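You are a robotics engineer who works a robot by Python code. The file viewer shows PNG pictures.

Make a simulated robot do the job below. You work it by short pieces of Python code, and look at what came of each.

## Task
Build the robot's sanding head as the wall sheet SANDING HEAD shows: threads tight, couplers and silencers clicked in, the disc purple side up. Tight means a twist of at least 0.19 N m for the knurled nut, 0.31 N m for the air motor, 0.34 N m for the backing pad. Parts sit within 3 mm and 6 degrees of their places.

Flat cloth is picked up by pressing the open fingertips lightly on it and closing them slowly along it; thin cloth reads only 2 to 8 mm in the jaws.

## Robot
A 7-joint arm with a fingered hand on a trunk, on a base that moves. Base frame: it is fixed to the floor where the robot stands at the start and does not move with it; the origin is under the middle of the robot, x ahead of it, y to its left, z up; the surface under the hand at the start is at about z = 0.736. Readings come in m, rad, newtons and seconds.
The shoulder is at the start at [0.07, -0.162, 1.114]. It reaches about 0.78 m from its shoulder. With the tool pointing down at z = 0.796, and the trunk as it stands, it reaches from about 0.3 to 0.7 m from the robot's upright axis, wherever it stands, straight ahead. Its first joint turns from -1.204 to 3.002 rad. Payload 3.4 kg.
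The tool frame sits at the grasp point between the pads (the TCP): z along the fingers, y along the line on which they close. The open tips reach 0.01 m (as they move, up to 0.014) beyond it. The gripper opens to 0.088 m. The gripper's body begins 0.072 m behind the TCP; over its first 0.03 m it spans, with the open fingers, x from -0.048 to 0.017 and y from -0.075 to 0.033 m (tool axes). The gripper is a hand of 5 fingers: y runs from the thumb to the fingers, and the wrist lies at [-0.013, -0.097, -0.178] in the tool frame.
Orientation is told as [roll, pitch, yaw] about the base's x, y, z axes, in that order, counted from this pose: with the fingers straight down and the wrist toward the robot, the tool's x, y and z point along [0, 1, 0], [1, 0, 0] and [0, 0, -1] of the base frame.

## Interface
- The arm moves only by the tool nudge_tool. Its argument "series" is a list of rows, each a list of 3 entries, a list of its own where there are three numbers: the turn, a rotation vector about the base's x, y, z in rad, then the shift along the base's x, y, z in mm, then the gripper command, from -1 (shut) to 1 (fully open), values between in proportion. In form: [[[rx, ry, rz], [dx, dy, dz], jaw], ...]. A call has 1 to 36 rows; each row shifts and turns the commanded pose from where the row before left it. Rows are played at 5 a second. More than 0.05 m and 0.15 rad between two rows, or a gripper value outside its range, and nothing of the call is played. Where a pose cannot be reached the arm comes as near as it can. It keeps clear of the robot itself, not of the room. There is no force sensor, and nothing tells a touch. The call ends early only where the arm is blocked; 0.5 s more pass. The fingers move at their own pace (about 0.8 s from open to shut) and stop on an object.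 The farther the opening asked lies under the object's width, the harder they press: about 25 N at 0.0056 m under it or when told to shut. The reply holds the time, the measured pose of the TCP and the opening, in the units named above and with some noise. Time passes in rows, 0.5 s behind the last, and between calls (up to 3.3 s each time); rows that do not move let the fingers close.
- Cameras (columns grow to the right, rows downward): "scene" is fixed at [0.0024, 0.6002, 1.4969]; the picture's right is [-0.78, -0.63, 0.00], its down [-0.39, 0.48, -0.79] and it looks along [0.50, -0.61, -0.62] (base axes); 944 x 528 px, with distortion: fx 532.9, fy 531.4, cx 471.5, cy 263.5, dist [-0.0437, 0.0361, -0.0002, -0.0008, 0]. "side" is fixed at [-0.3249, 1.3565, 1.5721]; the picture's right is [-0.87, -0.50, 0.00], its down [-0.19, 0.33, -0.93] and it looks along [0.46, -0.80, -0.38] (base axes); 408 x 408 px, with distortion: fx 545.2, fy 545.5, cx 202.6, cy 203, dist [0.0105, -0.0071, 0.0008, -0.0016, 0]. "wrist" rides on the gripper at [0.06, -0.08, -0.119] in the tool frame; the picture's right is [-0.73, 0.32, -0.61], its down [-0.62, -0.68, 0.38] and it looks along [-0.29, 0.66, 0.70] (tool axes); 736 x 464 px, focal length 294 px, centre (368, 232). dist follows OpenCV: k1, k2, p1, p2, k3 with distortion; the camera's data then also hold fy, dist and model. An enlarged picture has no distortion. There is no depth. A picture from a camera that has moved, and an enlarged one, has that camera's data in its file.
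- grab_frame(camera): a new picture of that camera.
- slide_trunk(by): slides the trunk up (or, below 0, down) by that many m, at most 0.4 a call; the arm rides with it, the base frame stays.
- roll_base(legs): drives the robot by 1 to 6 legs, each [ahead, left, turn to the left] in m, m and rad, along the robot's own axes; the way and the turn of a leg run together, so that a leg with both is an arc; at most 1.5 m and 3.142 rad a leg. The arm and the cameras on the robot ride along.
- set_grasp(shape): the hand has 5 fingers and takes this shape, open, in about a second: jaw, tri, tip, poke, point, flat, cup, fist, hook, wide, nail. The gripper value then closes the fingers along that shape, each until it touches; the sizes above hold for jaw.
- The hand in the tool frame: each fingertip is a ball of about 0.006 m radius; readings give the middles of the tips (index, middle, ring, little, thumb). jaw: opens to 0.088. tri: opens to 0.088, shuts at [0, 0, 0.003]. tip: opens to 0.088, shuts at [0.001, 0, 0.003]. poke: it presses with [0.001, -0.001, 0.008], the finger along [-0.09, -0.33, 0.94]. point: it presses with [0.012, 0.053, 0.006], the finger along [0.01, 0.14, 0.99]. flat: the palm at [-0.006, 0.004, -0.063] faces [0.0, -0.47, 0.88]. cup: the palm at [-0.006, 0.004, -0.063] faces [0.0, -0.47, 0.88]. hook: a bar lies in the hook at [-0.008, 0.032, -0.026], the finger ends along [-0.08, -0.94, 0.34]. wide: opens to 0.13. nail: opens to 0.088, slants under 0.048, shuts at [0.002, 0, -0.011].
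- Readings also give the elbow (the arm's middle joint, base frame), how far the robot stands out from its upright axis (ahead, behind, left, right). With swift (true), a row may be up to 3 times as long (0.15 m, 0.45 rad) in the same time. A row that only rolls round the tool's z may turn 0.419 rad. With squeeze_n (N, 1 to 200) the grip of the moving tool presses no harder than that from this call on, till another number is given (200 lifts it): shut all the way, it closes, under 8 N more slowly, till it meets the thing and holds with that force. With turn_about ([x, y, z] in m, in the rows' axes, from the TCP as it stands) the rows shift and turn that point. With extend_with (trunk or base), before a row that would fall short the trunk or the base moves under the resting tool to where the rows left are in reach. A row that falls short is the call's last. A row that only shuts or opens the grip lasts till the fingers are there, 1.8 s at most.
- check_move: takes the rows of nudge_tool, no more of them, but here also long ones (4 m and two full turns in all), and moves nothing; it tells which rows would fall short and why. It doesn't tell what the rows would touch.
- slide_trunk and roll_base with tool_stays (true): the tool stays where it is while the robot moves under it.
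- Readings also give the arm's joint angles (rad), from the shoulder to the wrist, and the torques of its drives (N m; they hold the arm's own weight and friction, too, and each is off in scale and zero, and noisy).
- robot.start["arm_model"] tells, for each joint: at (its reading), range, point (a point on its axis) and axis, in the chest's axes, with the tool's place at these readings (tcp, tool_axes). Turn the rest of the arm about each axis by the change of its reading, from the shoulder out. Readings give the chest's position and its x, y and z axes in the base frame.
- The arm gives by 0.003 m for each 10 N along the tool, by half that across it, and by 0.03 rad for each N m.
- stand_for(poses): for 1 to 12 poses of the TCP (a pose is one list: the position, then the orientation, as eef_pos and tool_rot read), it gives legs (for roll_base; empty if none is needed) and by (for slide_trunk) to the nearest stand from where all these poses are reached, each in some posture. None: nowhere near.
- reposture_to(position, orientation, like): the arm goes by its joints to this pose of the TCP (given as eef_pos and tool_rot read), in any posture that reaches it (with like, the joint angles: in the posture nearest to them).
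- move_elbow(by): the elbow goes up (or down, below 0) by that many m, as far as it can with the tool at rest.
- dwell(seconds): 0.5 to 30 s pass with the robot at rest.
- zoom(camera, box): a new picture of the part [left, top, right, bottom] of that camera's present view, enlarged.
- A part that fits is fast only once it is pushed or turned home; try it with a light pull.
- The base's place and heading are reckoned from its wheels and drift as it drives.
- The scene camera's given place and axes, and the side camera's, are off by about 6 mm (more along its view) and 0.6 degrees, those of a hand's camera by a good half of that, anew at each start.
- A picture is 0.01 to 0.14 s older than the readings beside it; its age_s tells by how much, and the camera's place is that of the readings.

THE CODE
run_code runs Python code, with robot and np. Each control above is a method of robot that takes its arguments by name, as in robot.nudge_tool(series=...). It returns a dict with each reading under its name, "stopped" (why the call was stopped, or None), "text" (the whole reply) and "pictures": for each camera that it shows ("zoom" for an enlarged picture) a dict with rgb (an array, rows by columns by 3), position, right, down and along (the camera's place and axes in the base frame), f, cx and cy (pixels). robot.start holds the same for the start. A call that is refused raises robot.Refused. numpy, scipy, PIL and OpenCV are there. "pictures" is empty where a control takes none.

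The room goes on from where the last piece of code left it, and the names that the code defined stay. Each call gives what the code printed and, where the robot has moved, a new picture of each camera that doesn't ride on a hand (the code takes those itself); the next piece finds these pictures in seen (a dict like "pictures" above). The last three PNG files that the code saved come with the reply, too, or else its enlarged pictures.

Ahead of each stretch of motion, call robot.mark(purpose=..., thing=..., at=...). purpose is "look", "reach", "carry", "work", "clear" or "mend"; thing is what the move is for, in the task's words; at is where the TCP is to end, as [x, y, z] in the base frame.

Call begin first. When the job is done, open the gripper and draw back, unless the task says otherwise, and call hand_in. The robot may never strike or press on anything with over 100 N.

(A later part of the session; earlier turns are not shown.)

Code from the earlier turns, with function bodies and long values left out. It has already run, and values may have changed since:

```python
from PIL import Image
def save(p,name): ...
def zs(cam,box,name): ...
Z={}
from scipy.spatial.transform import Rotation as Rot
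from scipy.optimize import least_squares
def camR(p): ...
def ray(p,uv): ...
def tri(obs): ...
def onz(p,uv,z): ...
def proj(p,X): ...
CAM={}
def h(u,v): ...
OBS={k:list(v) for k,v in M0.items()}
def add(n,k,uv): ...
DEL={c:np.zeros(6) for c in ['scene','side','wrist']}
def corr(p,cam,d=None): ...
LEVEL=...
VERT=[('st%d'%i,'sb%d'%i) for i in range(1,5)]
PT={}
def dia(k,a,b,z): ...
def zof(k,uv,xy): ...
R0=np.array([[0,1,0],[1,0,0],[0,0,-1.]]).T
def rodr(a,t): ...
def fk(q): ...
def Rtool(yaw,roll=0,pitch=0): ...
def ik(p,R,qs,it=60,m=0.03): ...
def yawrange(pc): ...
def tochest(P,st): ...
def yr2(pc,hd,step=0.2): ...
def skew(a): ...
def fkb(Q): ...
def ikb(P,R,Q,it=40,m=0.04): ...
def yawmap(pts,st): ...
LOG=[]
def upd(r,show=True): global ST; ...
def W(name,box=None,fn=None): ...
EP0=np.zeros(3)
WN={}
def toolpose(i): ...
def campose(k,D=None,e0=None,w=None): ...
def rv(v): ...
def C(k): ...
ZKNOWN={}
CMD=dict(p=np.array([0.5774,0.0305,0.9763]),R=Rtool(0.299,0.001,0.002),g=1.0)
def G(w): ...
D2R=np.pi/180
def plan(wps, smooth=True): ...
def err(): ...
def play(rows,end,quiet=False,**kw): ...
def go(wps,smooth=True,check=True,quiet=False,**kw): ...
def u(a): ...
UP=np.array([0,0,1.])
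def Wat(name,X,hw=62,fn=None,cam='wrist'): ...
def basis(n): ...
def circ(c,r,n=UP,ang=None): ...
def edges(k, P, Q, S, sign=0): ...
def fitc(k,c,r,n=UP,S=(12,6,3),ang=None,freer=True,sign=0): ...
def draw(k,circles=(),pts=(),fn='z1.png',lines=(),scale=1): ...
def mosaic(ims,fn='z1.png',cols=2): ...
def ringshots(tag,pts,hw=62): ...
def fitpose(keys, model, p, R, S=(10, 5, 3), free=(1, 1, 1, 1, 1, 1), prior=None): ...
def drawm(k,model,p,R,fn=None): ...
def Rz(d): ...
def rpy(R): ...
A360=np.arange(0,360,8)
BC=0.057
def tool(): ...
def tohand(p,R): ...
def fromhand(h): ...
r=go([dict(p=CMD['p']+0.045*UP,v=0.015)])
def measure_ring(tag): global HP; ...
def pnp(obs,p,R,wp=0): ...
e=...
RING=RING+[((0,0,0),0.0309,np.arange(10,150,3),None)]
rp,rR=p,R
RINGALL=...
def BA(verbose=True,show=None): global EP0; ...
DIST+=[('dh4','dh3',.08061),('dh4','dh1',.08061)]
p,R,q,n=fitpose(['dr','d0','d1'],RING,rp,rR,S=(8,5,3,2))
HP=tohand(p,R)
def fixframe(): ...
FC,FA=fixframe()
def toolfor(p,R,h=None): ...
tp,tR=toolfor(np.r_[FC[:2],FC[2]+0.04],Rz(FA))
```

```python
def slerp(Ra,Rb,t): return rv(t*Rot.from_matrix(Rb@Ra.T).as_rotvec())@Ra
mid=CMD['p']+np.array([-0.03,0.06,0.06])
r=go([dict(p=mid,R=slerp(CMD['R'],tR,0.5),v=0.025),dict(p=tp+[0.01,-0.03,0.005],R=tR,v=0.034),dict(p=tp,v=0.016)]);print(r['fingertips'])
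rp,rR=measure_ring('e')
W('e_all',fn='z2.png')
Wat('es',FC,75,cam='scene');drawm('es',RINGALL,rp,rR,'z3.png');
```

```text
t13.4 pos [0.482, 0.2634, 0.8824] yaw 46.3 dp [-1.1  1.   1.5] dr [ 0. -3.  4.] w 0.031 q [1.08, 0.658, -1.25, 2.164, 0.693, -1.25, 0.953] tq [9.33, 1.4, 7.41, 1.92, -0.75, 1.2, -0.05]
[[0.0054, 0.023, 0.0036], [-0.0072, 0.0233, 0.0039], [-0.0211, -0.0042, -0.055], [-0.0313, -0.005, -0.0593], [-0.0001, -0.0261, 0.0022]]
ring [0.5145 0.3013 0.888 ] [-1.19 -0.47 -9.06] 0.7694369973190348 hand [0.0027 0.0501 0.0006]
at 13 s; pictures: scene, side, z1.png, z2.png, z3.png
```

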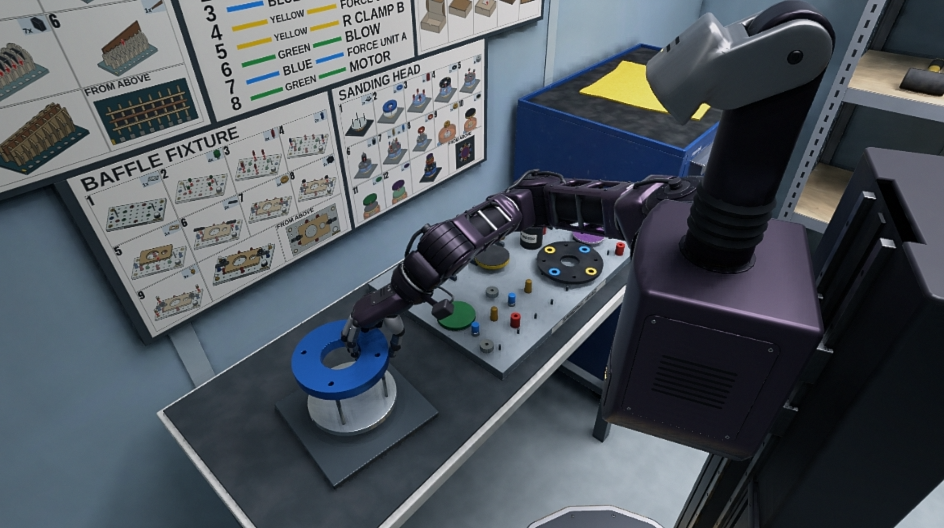

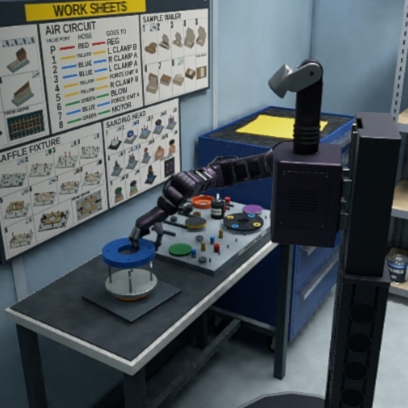

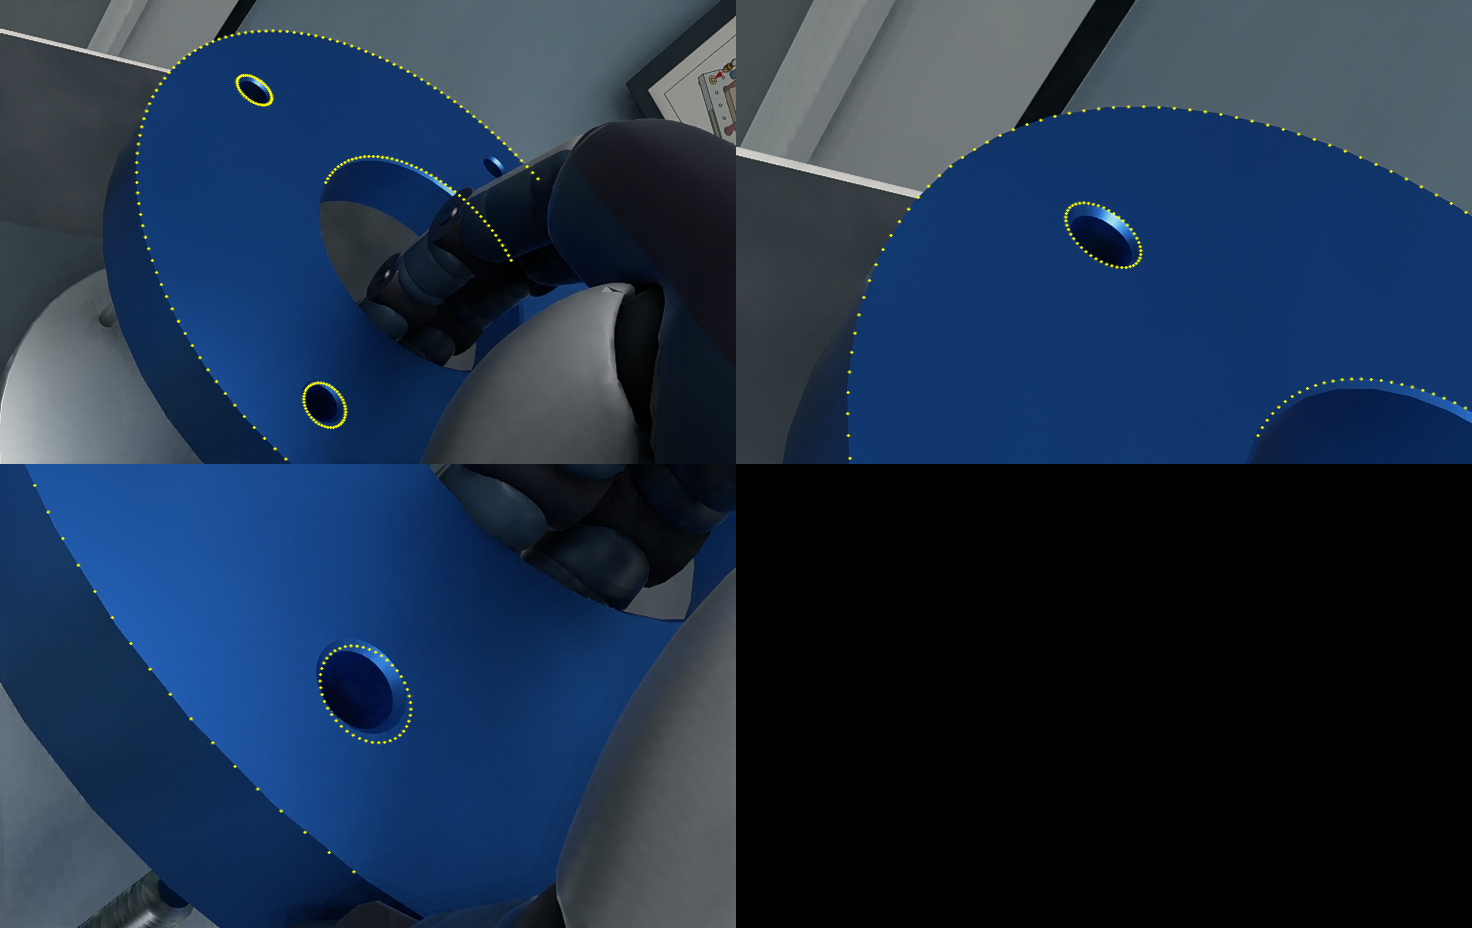

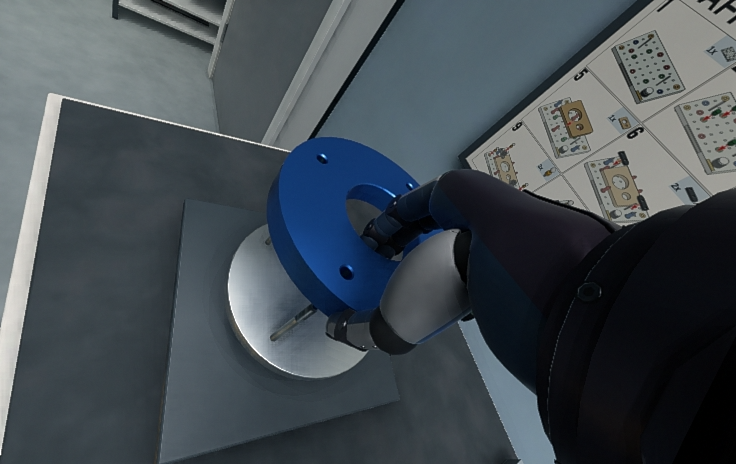

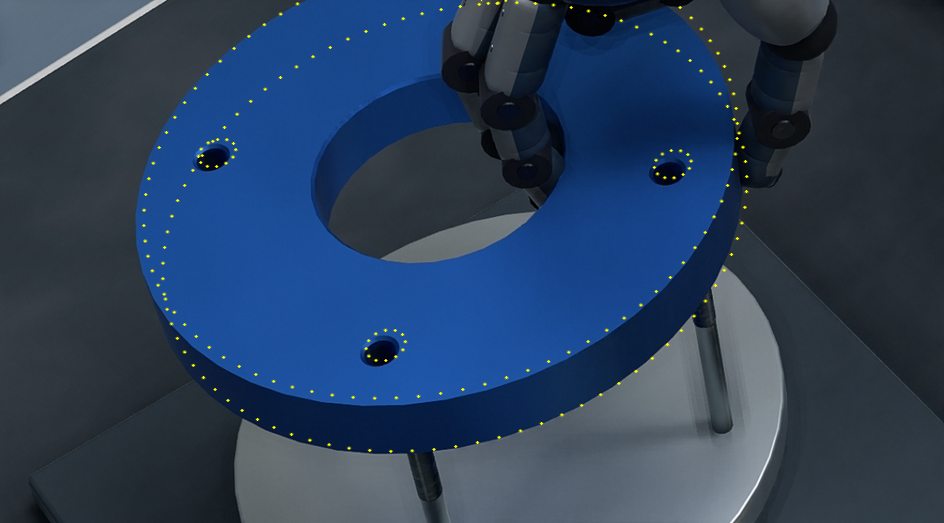

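```python
ims=[]
for k,X in [('e_s3',(PT['sb3']+PT['st3'])/2),('e_s4',PT['sb4']),('e_c',PT['fixc'])]:
    Wat(k,X);ims.append(draw(k,[(PT['sb3'],.003),(PT['sb4'],.003),(PT['st3'],.003)],[PT['fixc']],None))
    print(k,[ (n,proj(C(k),PT[n])) for n in ['sb3','st3','sb4','fixc']])
mosaic(ims,'z1.png')
Wat('e_side',np.r_[FC[:2],0.84],40,cam='side');Image.fromarray(draw('e_side',[],[],None)).resize((816,816),Image.LANCZOS).save('z2.png')
for a in (45,135,225,315): print(a,proj(C('es'),rp+rR@(BC*u(a))),2*proj(C('e_side'),rp+rR@(BC*u(a))))
```

```text
e_s3 [('sb3', array([261.3719, 314.3819])), ('st3', array([505.9095, 131.4326])), ('sb4', array([ 230.3072, -252.8127])), ('fixc', array([-252.7129, -510.9583]))]
e_s4 [('sb3', array([397.8719, 801.0819])), ('st3', array([642.4095, 618.1326])), ('sb4', array([366.8072, 233.8873])), ('fixc', array([-116.2129,  -24.2583]))]
e_c [('sb3', array([ 884.5719, 1056.2819])), ('st3', array([1129.1095,  873.3326])), ('sb4', array([853.5072, 489.0873])), ('fixc', array([370.4871, 230.9417]))]
45 [216.6184 152.4553] [180.8107 275.4072]
135 [385.2215 344.7696] [392.4954 365.3876]
225 [672.2234 163.7205] [607.0696 247.2774]
315 [495.9338  -9.3178] [396.8218 164.1613]
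at 13 s; pictures: z1.png, z2.png
```

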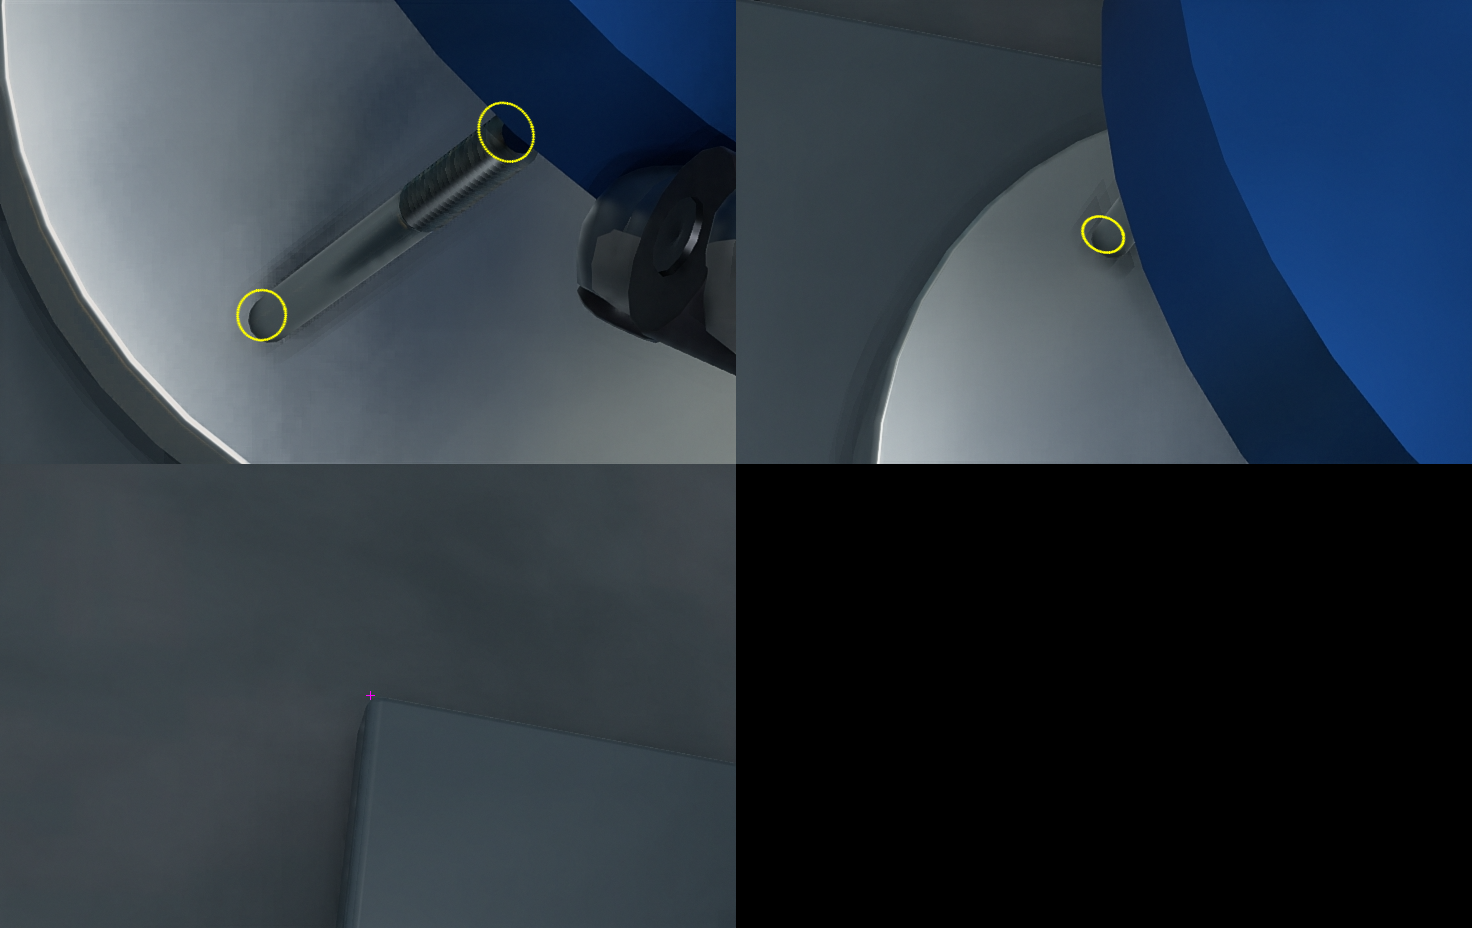

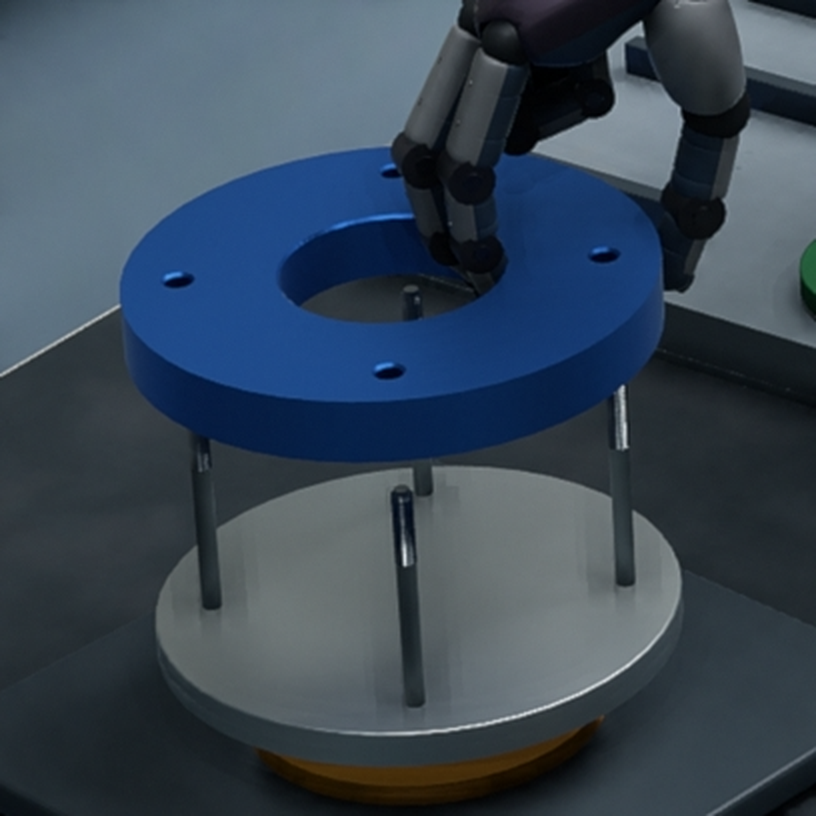

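```python
add('sb3','e_s3',(272,319));add('sb4','e_s4',(373,241));add('fixc','e_c',(376,237))
add('eh4','e0',(367,235));add('eh3','e1',(361.5,224.5));add('eh1','er',(494,166))
add('eh1','es',(212,157));add('eh4','es',(380.5,350.5));add('eh3','es',(667.5,171))
add('eh1','e_side',h(178,279));add('eh4','e_side',h(389,371));add('eh3','e_side',h(604,254))
DIST+=[('eh4','eh3',.08061),('eh4','eh1',.08061)]
BA(show=['st1','st2','st3','st4','sb1','eh1','eh3','eh4','trayc2'])
def kabsch(L,P):
    L=np.array(L);P=np.array(P);a=L.mean(0);b=P.mean(0);U,s,Vt=np.linalg.svd((P-b).T@(L-a));R=U@np.diag([1,1,np.linalg.det(U@Vt)])@Vt;return b-R@a,R
p,R=kabsch([BC*u(45),BC*u(135),BC*u(225)],[PT['eh1'],PT['eh4'],PT['eh3']]);print(p,rpy(R))
p2,R2,q,n=fitpose(['er','e0','e1'],RING[:3],p,R,S=(5,3,2));print(p2,rpy(R2),q)
FC,FA=fixframe();print(FC,FA)
```

```text
scene [-0.0103  0.0039  0.0056 -0.0025 -0.0069  0.0084] sd [0.0024 0.0016 0.0016 0.0012 0.0019 0.0018]
side [-0.0028  0.     -0.0079 -0.0044  0.0021  0.0093] sd [0.0038 0.0021 0.0024 0.001  0.0019 0.0017]
wrist [-0.0003  0.0004 -0.0068  0.0012 -0.0028 -0.0016] sd [0.0011 0.0011 0.0011 0.0017 0.0018 0.0015]
EP0 [-0.003  -0.0022 -0.0062]
W [[-0.03 -0.04  0.61  0.64 -0.85  1.02]
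 [ 0.05  0.02 -0.2  -0.71  0.55 -0.11]
 [ 0.41 -0.22 -0.15 -0.79 -0.49  0.38]
 [-0.21  0.01 -0.21 -0.88  0.16 -0.03]
 [-0.18  0.21  0.15  1.71  0.39 -0.81]]
st1 [0.5637 0.3312 0.8471] [1.  0.9 1.3]
st2 [0.5497 0.2518 0.8471] [0.9 0.9 1.3]
st3 [0.4704 0.2658 0.8472] [0.9 0.9 1.3]
st4 [0.4843 0.3452 0.8471] [1.  0.9 1.3]
sb1 [0.5638 0.3314 0.7828] [1.  0.9 1.3]
trayc2 [0.7326 0.0682 0.7549] [1.1 0.9 1.4]
eh4 [0.4821 0.3495 0.8855] [1.  0.9 1.3]
eh3 [0.4694 0.2699 0.8864] [1.  0.9 1.3]
eh1 [0.5616 0.3366 0.8864] [1.  0.9 1.3]
rms 0.5286908148947966
[0.5155 0.3032 0.8864] [-0.62 -0.63 -9.14]
[0.5151 0.3031 0.887 ] [-1.04 -0.69 -9.42] 0.7699115044247787
[0.517  0.2985 0.8471] -9.995176036148543
at 13 s; pictures: none, as the robot has not moved
```

```python
rp=(p+p2)/2;rR=slerp(R,R2,.5);HP=tohand(rp,rR)
def corrected(pm,Rm,pd,Rd):
    dR=Rd@Rm.T;return dict(p=pd+dR@(CMD['p']-pm),R=dR@CMD['R'])
w=corrected(rp,rR,np.r_[FC[:2],FC[2]+0.0235],Rz(FA));w['n']=3
go([w])
rp,rR=measure_ring('f')
def fuse_ring(tag,p,R):
    Wat(tag+'s',p,75,cam='scene')
    M=[((0,0,0),0.072,np.arange(0,200,2),[tag+'s'])]+[(BC*u(a),0.0045,A360,[tag+'s']) for a in (45,135,225)]
    ps,Rs,q,n=fitpose([tag+'s'],M,p,R,S=(8,5,3,2));print('scene only',ps,rpy(Rs),q)
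    MW=[(c,r,a,[tag+'r',tag+'0',tag+'1']) for c,r,a,_ in RING[:3]]
    p,R,q,n=fitpose([tag+'s',tag+'r',tag+'0',tag+'1'],M+MW,p,R,S=(8,5,3));print('fused',p,rpy(R),q)
    drawm(tag+'s',RINGALL,p,R,'z2.png');return p,R
pf,Rf=fuse_ring('f',rp,rR)
Wat('f_s3',(PT['sb3']+PT['st3'])/2);draw('f_s3',[(PT['sb3'],.003),(PT['st3'],.003)],[],'z3.png');
```

```text
t14.6 pos [0.4854, 0.2604, 0.8663] yaw 45.2 dp [1.1 2.2 1.8] dr [-5. -1. -1.] w 0.0304 q [1.037, 0.672, -1.253, 2.147, 0.654, -1.208, 0.96] tq [9.31, 1.64, 7.51, 2.46, -0.69, 1.25, -0.05]
ring [0.5173 0.2983 0.8718] [-0.76 -0.24 -9.07] 0.7117794486215538 hand [0.004  0.0497 0.0009]
scene only [0.5157 0.3016 0.8724] [-0.46 -0.38 -8.77] 0.8205128205128205
fused [0.5188 0.3007 0.8696] [-0.38 -0.55 -7.63] 0.5283018867924528
at 15 s; pictures: scene, side, z1.png, z2.png, z3.png
```

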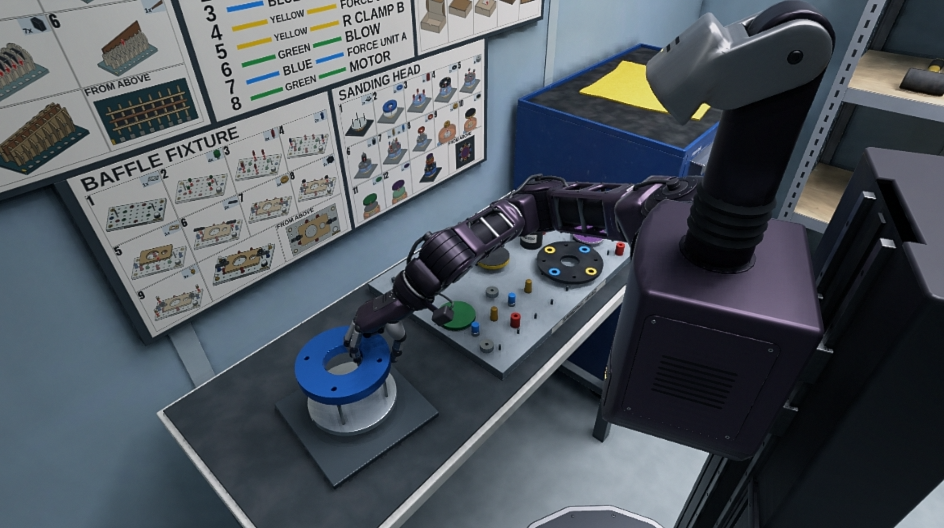

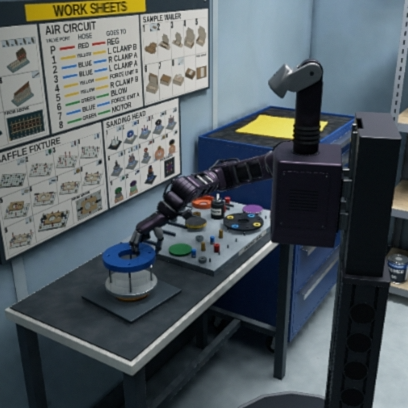

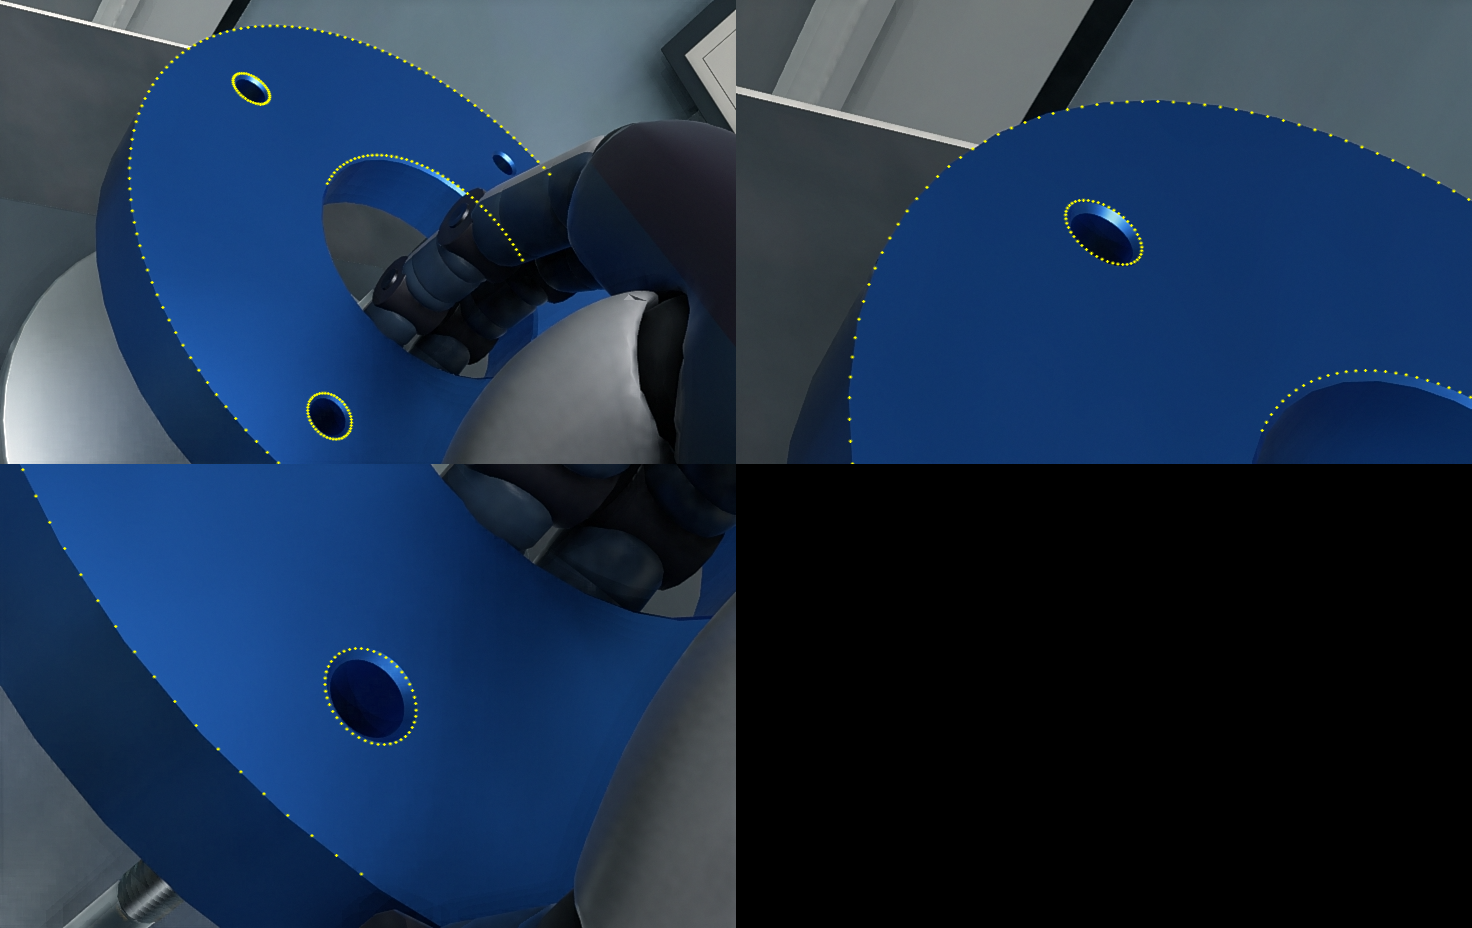

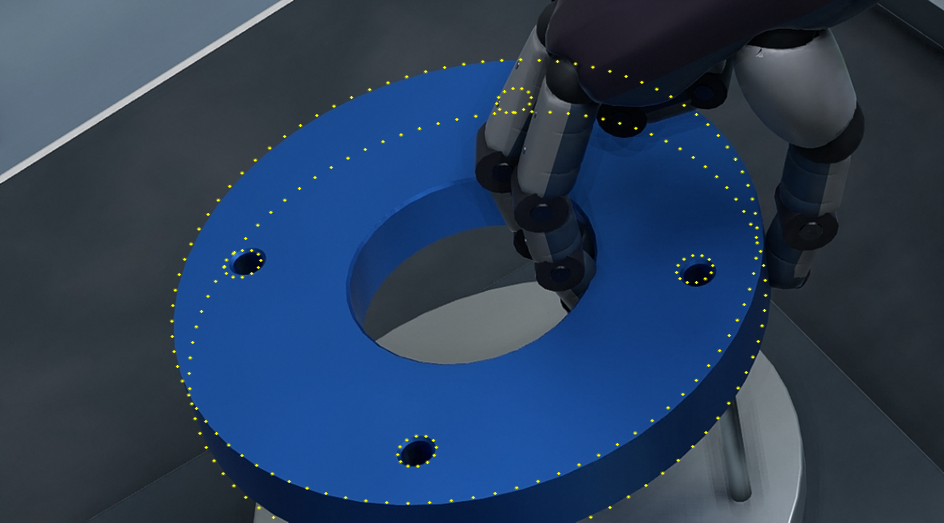

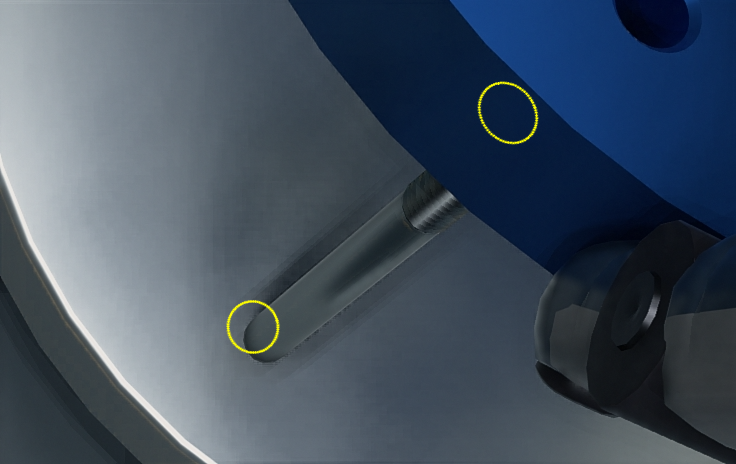

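```python
for i in range(3):
    r=upd(robot.dwell(seconds=0.5),False);print(r['clock'],r['eef_pos'],r['tool_rot'],r['joint angles'],r['chest position'],r['robot x, y, heading'])
    p=robot.zoom(camera='wrist',box=[240,270,364,348])['pictures']['zoom'];Z['_t%d'%i]=dict(p,st=len(LOG)-1);CAM['_t%d'%i]='wrist'
    print('   ',proj(C('_t%d'%i),PT['sb3']),p['position'])
mosaic([draw('_t%d'%i,[(PT['sb3'],.003)],[],None) for i in range(3)],'z1.png')
print(LOG[-4]['eef_pos'],LOG[-4]['tool_rot'],LOG[-4]['joint angles'])
```

```text
15.1 [0.4853, 0.2603, 0.8663] [0.097, -0.122, 0.789] [1.037, 0.674, -1.253, 2.149, 0.656, -1.208, 0.96] [0.0414, 0.126, 1.1135] [0.036, 0.1275, 0.299]
    [222.9729 337.2446] [0.3845 0.2262 0.9799]
15.6 [0.4853, 0.2603, 0.8664] [0.097, -0.122, 0.789] [1.037, 0.674, -1.253, 2.149, 0.656, -1.208, 0.96] [0.0414, 0.126, 1.1135] [0.036, 0.1275, 0.299]
    [222.8576 337.3816] [0.3845 0.2262 0.9799]
16.1 [0.4853, 0.2603, 0.8664] [0.097, -0.122, 0.789] [1.037, 0.674, -1.253, 2.149, 0.656, -1.208, 0.96] [0.0414, 0.126, 1.1135] [0.036, 0.1275, 0.299]
    [222.8842 337.4582] [0.3845 0.2262 0.9799]
[0.4854, 0.2604, 0.8663] [0.095, -0.121, 0.789] [1.037, 0.672, -1.253, 2.147, 0.654, -1.208, 0.96]
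at 16 s; pictures: scene, side, z1.png
```

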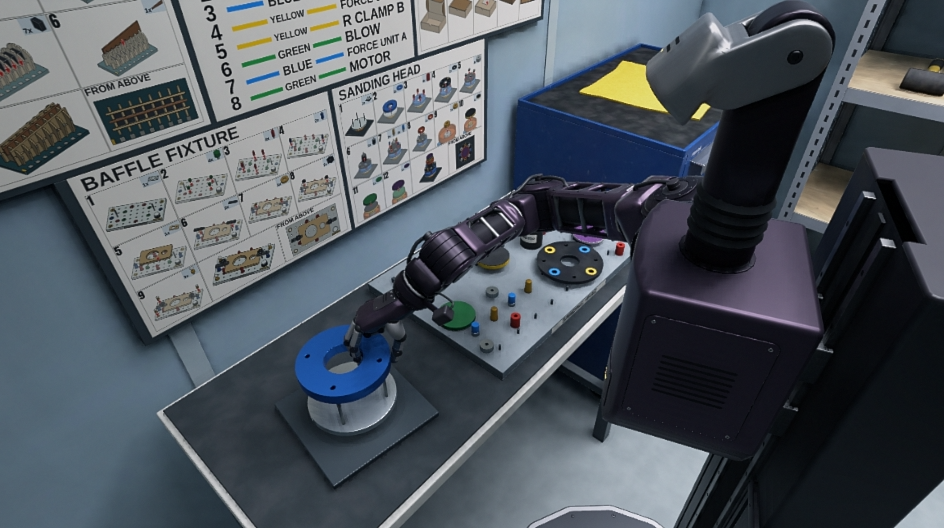

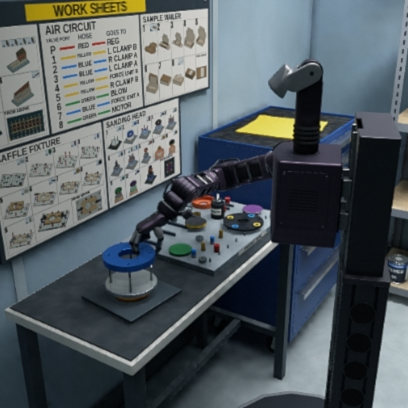

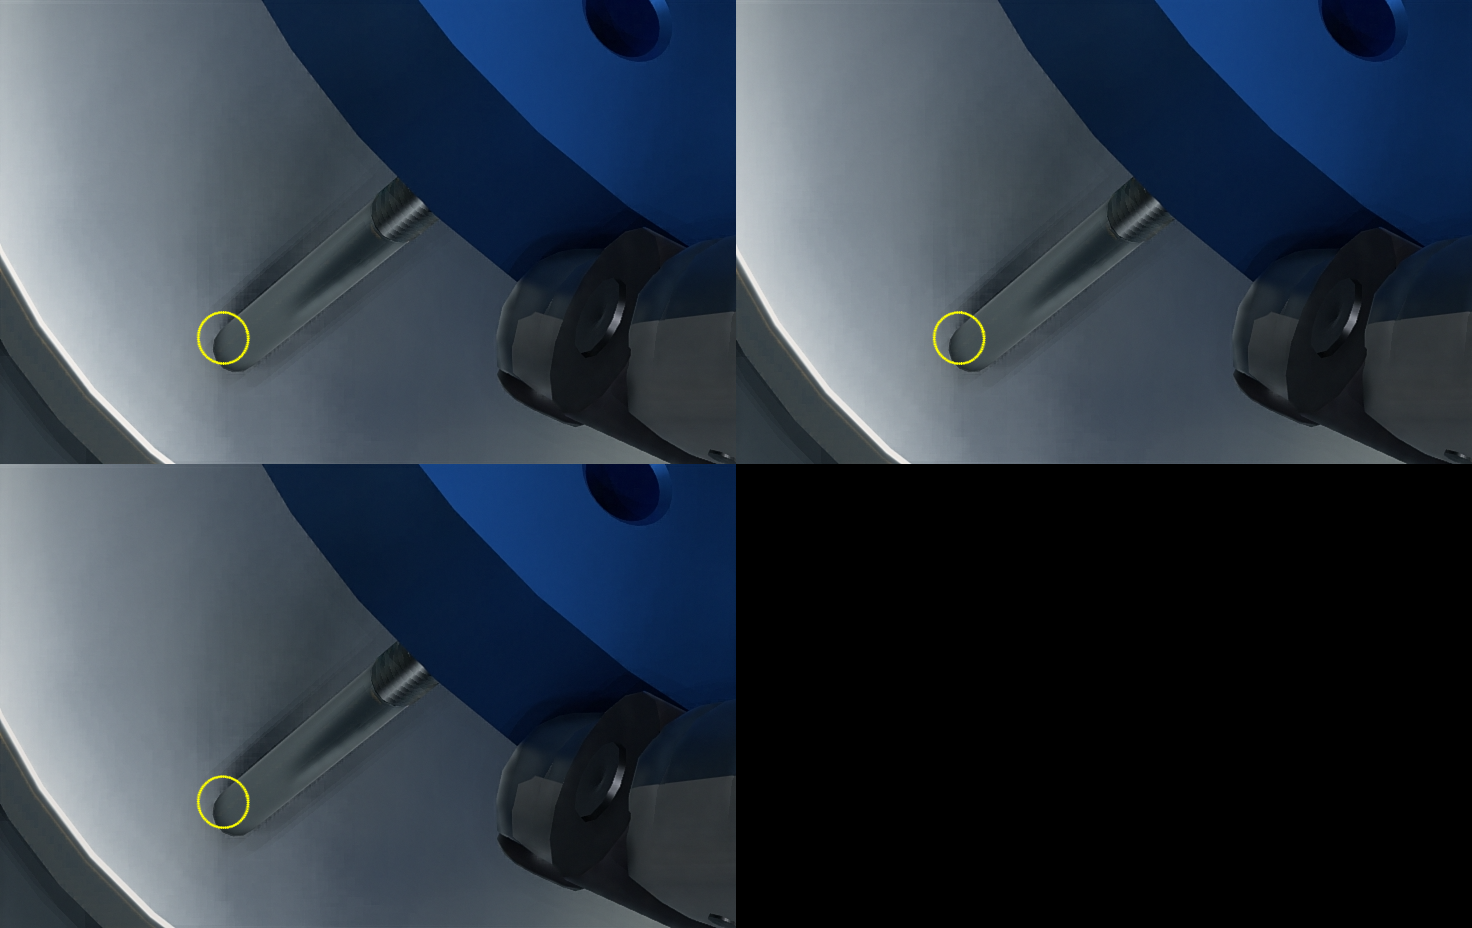

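```python
WSIG=[0.001,0.004]
def BA(verbose=True,show=None):
    global EP0
    names=[n for n in OBS if len(OBS[n])>=2]
    keys=sorted({k for n in names for k,_ in OBS[n]})
    sts=sorted({Z[k].get('st',-1) for k in keys if CAM[k]=='wrist'})
    X0=np.array([PT[n] if n in PT else tri([(C(k),uv) for k,uv in OBS[n]])[0] for n in names])
    cams=['scene','side','wrist']
    x0=np.r_[np.concatenate([DEL[c] for c in cams]),EP0,np.concatenate([WN.get(s,np.zeros(6)) for s in sts]),X0.ravel()]
    o=21+6*len(sts)
    ob=[(i,keys.index(k),uv) for i,n in enumerate(names) for k,uv in OBS[n]]
    oi=np.array([a[0] for a in ob]);ok=np.array([a[1] for a in ob]);ouv=np.array([a[2] for a in ob],float)
    F=np.array([Z[k]['f'] for k in keys])[ok];CC=np.array([[Z[k]['cx'],Z[k]['cy']] for k in keys])[ok]
    def res(x,detail=False):
        D={c:x[6*i:6*i+6] for i,c in enumerate(cams)};e0=x[18:21];Wn=x[21:o].reshape(-1,6);PP=x[o:].reshape(-1,3);P=dict(zip(names,PP))
        memo={};cp=[]
        for k in keys:
            kk=(CAM[k],Z[k].get('st',-1))
            if kk not in memo: memo[kk]=campose(k,D[CAM[k]],e0,Wn[sts.index(kk[1])] if CAM[k]=='wrist' else None)
            cp.append(memo[kk])
        O=np.array([a for a,b in cp])[ok];R=np.array([b for a,b in cp])[ok]
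        c=np.einsum('ni,nij->nj',PP[oi]-O,R);e=c[:,:2]/c[:,2:]*F[:,None]+CC-ouv
        if detail: return e
        sg=np.sqrt(0.7**2+(F*0.00012/c[:,2])**2)
        r=[(e/sg[:,None]).ravel()]
        for cm in cams:
            s=(0.006,0.0105) if cm!='wrist' else (0.003,0.005)
            r+=[D[cm][:3]/np.array([s[0],s[0],s[0]*1.5]),D[cm][3:]/s[1]]
        r+=[e0/np.array([.004,.004,.006]),(Wn[:,:3]/WSIG[0]).ravel(),(Wn[:,3:]/WSIG[1]).ravel()]
        for L in LEVEL:
            zz=np.array([P[n][2] for n in L if n in P])
            if len(zz): r.append((zz-zz.mean())/0.0002)
        for a,b in VERT:
            if a in P and b in P: r.append((P[a]-P[b])[:2]/0.0002)
        for n,(z,s) in ZKNOWN.items():
            if n in P: r.append([(P[n][2]-z)/s])
        r.append([(np.linalg.norm(P[a]-P[b])-d)/0.00015 for a,b,d in DIST if a in P and b in P])
        return np.concatenate(r)
    s=least_squares(res,x0,loss='soft_l1',f_scale=2,x_scale=1e-3,max_nfev=25)
    for i,c in enumerate(cams): DEL[c]=s.x[6*i:6*i+6].copy()
    EP0=s.x[18:21].copy(); WN.update(dict(zip(sts,s.x[21:o].reshape(-1,6))))
    PT.update(dict(zip(names,s.x[o:].reshape(-1,3))))
    sd=np.sqrt(np.diag(np.linalg.inv(s.jac.T@s.jac)))
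    if verbose:
        for i,c in enumerate(cams): print(c,DEL[c],'sd',sd[6*i:6*i+6])
        print('EP0',EP0); print('W',np.round(s.x[21:o].reshape(-1,6)*1000,2)[-6:])
        for i,n in enumerate(names):
            if show is None or n in show: print(n,PT[n],np.round(sd[o+3*i:o+3*i+3]*1000,1))
        e=res(s.x,True); print('rms',np.sqrt((e**2).sum(1).mean()))
        for (i,k,uv),ee in zip(ob,e):
            if np.linalg.norm(ee)>3: print('  big',names[i],keys[k],ee)
HP=tohand(rp,rR)
rp,rR=measure_ring('g')
Wat('gs',rp,75,cam='scene')
M=[((0,0,0),0.072,np.arange(0,200,2),None)]+[(BC*u(a),0.0045,A360,None) for a in (45,135,225)]
ps,Rs,q,n=fitpose(['gs'],M,rp,rR,S=(10,5,3,2));print('scene only',ps,rpy(Rs),q)
Wat('g_c',PT['fixc']);Wat('g_c3',PT['fixc3']);Wat('g_s3',PT['sb3'])
Wat('gs2',np.r_[FC[:2],0.77],85,cam='scene')
mosaic([draw('g_c',[],[PT['fixc']],None),draw('g_c3',[],[PT['fixc3']],None),draw('g_s3',[],[PT['sb3']],None),draw('gs2',[(PT['sb3'],.003),(PT['sb4'],.003),(PT['sb1'],.003)],[PT['fixc']],None)],'z2.png')
```

```text
ring [0.5182 0.2962 0.8723] [ -0.82  -0.01 -10.83] 0.7446236559139785 hand [0.0019 0.049  0.0002]
scene only [0.5151 0.3009 0.8747] [ -0.4   -0.13 -10.95] 0.7982832618025751
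at 16 s; pictures: z1.png, z2.png
```

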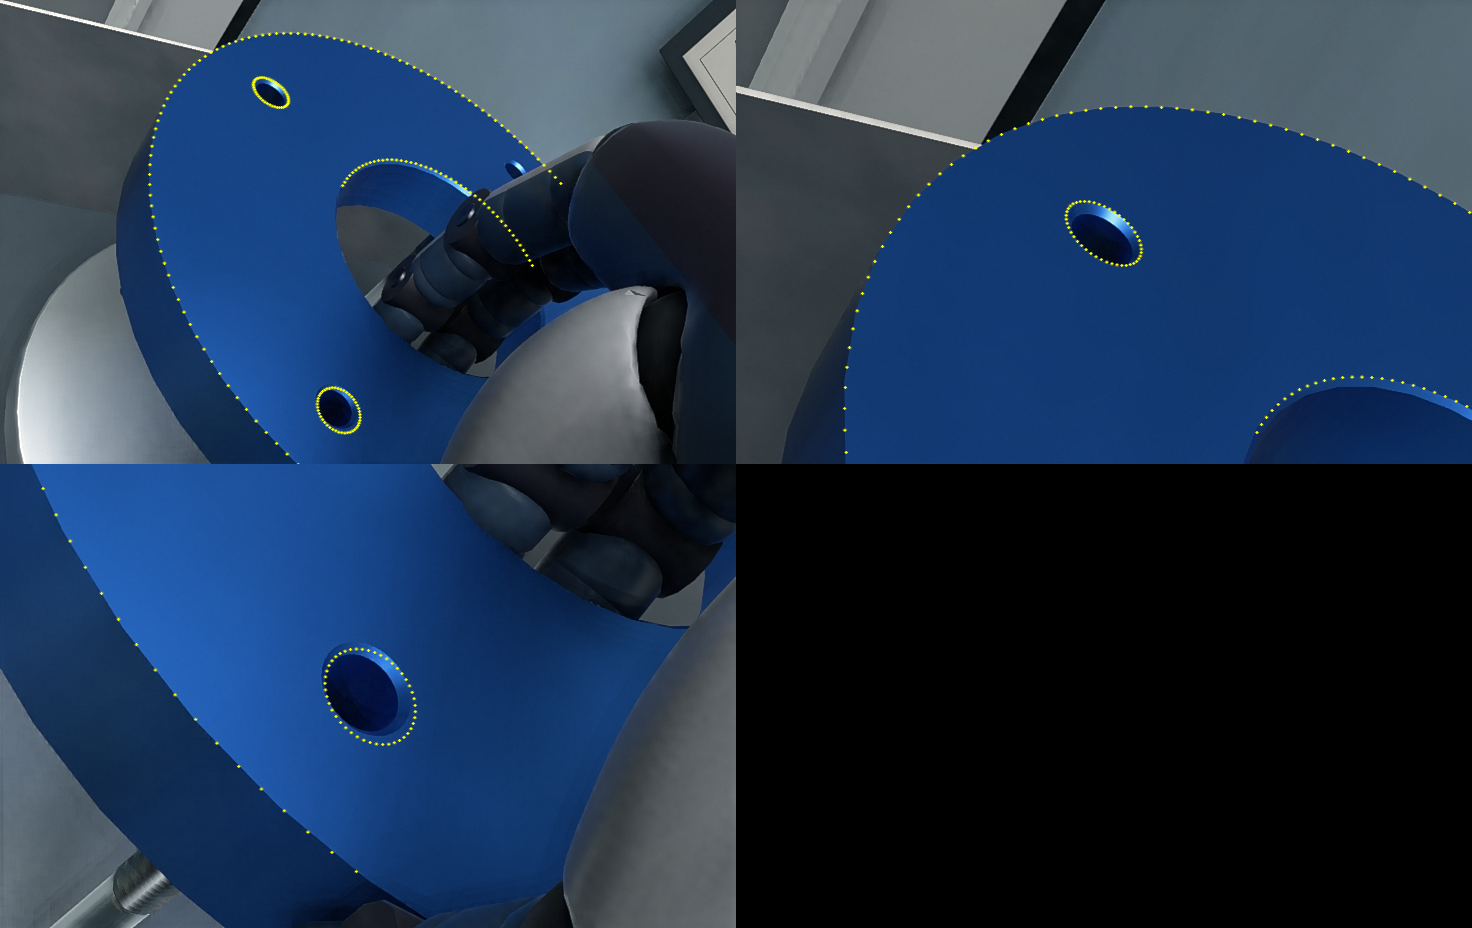

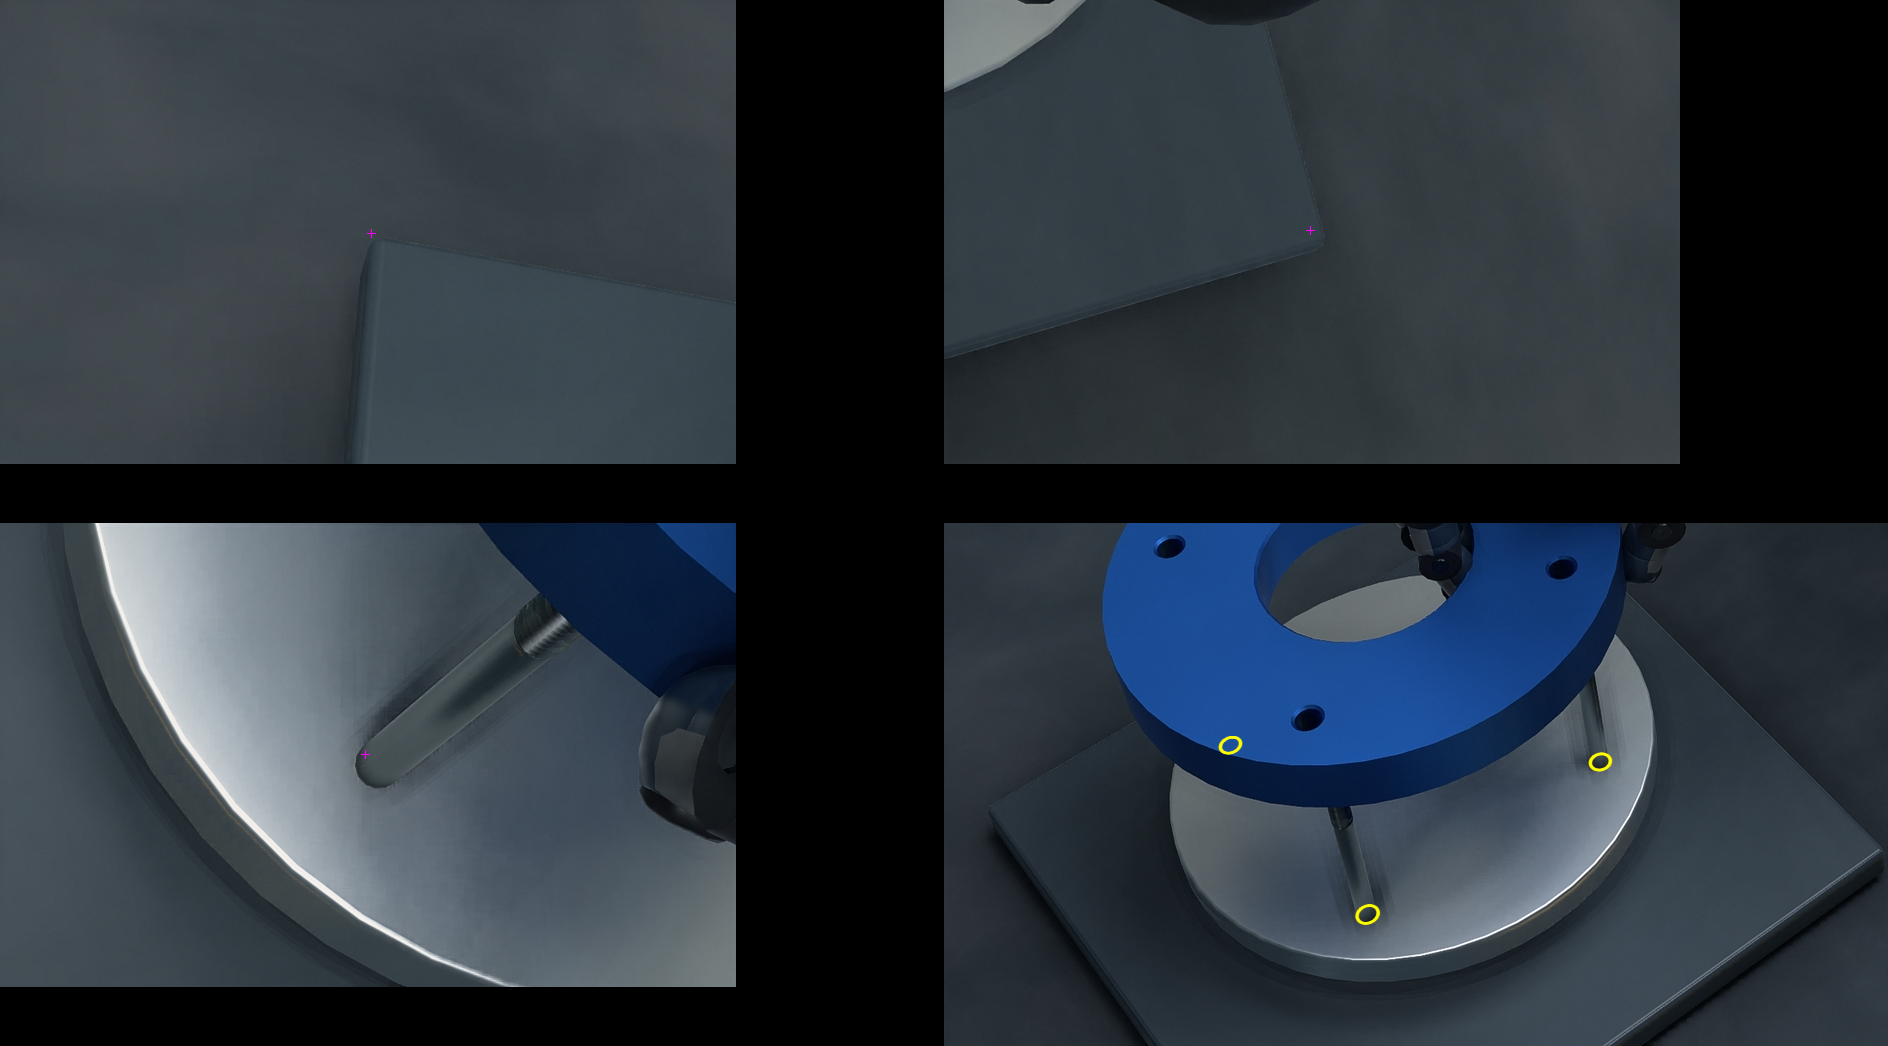

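```python
add('sb3','g_s3',(380,241));add('fixc','g_c',(378,241));add('fixc3','g_c3',(378,240))
add('gh4','g0',(368,233.5));add('gh3','g1',(366,225));add('gh1','gr',(515.5,170))
for n,a in [('gh1',45),('gh4',135),('gh3',225)]: add(n,'gs',tuple(proj(C('gs'),ps+Rs@(BC*u(a)))))
DIST+=[('gh4','gh3',.08061),('gh4','gh1',.08061)]
BA(show=['st1','st2','st3','st4','sb1','gh1','gh3','gh4','trayc2'])
p,R=kabsch([BC*u(45),BC*u(135),BC*u(225)],[PT['gh1'],PT['gh4'],PT['gh3']]);print(p,rpy(R))
p2,R2,q,n=fitpose(['gr','g0','g1'],RING[:3],p,R,S=(5,3,2));print(p2,rpy(R2),q)
FC,FA=fixframe();print(FC,FA)
for i in (1,3,4): print(i,(PT['gh%d'%i]-0.02*R[:,2]-PT['st%d'%i])*1000)
```

```text
scene [-0.0099  0.004   0.0057 -0.0016 -0.0064  0.0063] sd [0.0028 0.0019 0.0021 0.0013 0.0023 0.0022]
side [-0.0011  0.0004 -0.0078 -0.0037  0.0015  0.0076] sd [0.0045 0.0023 0.0028 0.0011 0.0024 0.002 ]
wrist [ 0.0008  0.0004 -0.0065  0.0001 -0.0023 -0.0024] sd [0.0016 0.0016 0.0017 0.0024 0.0024 0.0023]
EP0 [-0.0014 -0.0013 -0.0073]
W [[-0.23 -0.32  1.54 -0.53 -0.21  2.74]
 [ 0.7   0.01 -0.02 -0.65  1.25  0.74]
 [ 0.85 -1.06 -0.35  0.02  0.09  2.36]
 [-0.17 -0.18 -0.16 -2.95  0.48 -1.73]
 [-0.29  0.04  0.31  1.61  0.47 -0.76]
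 [-1.01  1.4  -0.68  1.82 -0.32 -1.3 ]]
st1 [0.5648 0.3304 0.8473] [1.9 1.7 1.3]
st2 [0.5509 0.2511 0.8473] [1.8 1.7 1.3]
st3 [0.4715 0.2651 0.8474] [1.8 1.7 1.3]
st4 [0.4854 0.3445 0.8473] [1.9 1.7 1.3]
sb1 [0.5648 0.3306 0.7829] [1.9 1.7 1.4]
trayc2 [0.7341 0.0672 0.7549] [2.  1.8 1.4]
gh4 [0.4875 0.3456 0.8702] [1.9 1.7 1.4]
gh3 [0.472  0.2663 0.8712] [1.9 1.7 1.4]
gh1 [0.5667 0.3305 0.8706] [1.9 1.7 1.4]
rms 0.4980206866131562
[0.5194 0.2984 0.8709] [ -0.73  -0.27 -10.91]
[0.5188 0.298  0.8715] [ -0.8   -0.3  -11.09] 0.7544910179640718
[0.5182 0.2978 0.8473] -10.00406545166134
1 [ 1.9733 -0.1908  3.3161]
3 [0.4817 0.9314 3.8262]
4 [2.1582 0.7551 2.861 ]
at 16 s; pictures: none, as the robot has not moved
```

```python
pm=np.array([0.5187,0.2990,0.8712]);Rm=Rot.from_euler('xyz',[-.75,-.3,-10],degrees=True).as_matrix()
HP=tohand(p2,R2)
w=corrected(pm,Rm,np.r_[FC[:2],0.8695],Rz(-10));w['n']=2
go([w,dict(p=w['p']-0.012*UP,v=0.003)])
rp,rR=measure_ring('h')
Wat('h_side',np.r_[FC[:2],0.83],40,cam='side');Image.fromarray(draw('h_side',[],[],None)).resize((816,816),Image.LANCZOS).save('z2.png')
```

```text
t17.9 pos [0.4832, 0.2583, 0.8563] yaw 45.2 dp [-0.5  1.2  6. ] dr [ 10. -17.   0.] w 0.0308 q [1.014, 0.693, -1.279, 2.15, 0.602, -1.152, 0.981] tq [6.16, 3.33, 3.28, 1.18, 0.18, -0.03, -0.1]
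ring [0.5177 0.2931 0.8676] [  4.83  -3.48 -11.88] 0.621301775147929 hand [ 0.0004  0.0501 -0.0038]
at 18 s; pictures: scene, side, z1.png, z2.png
```

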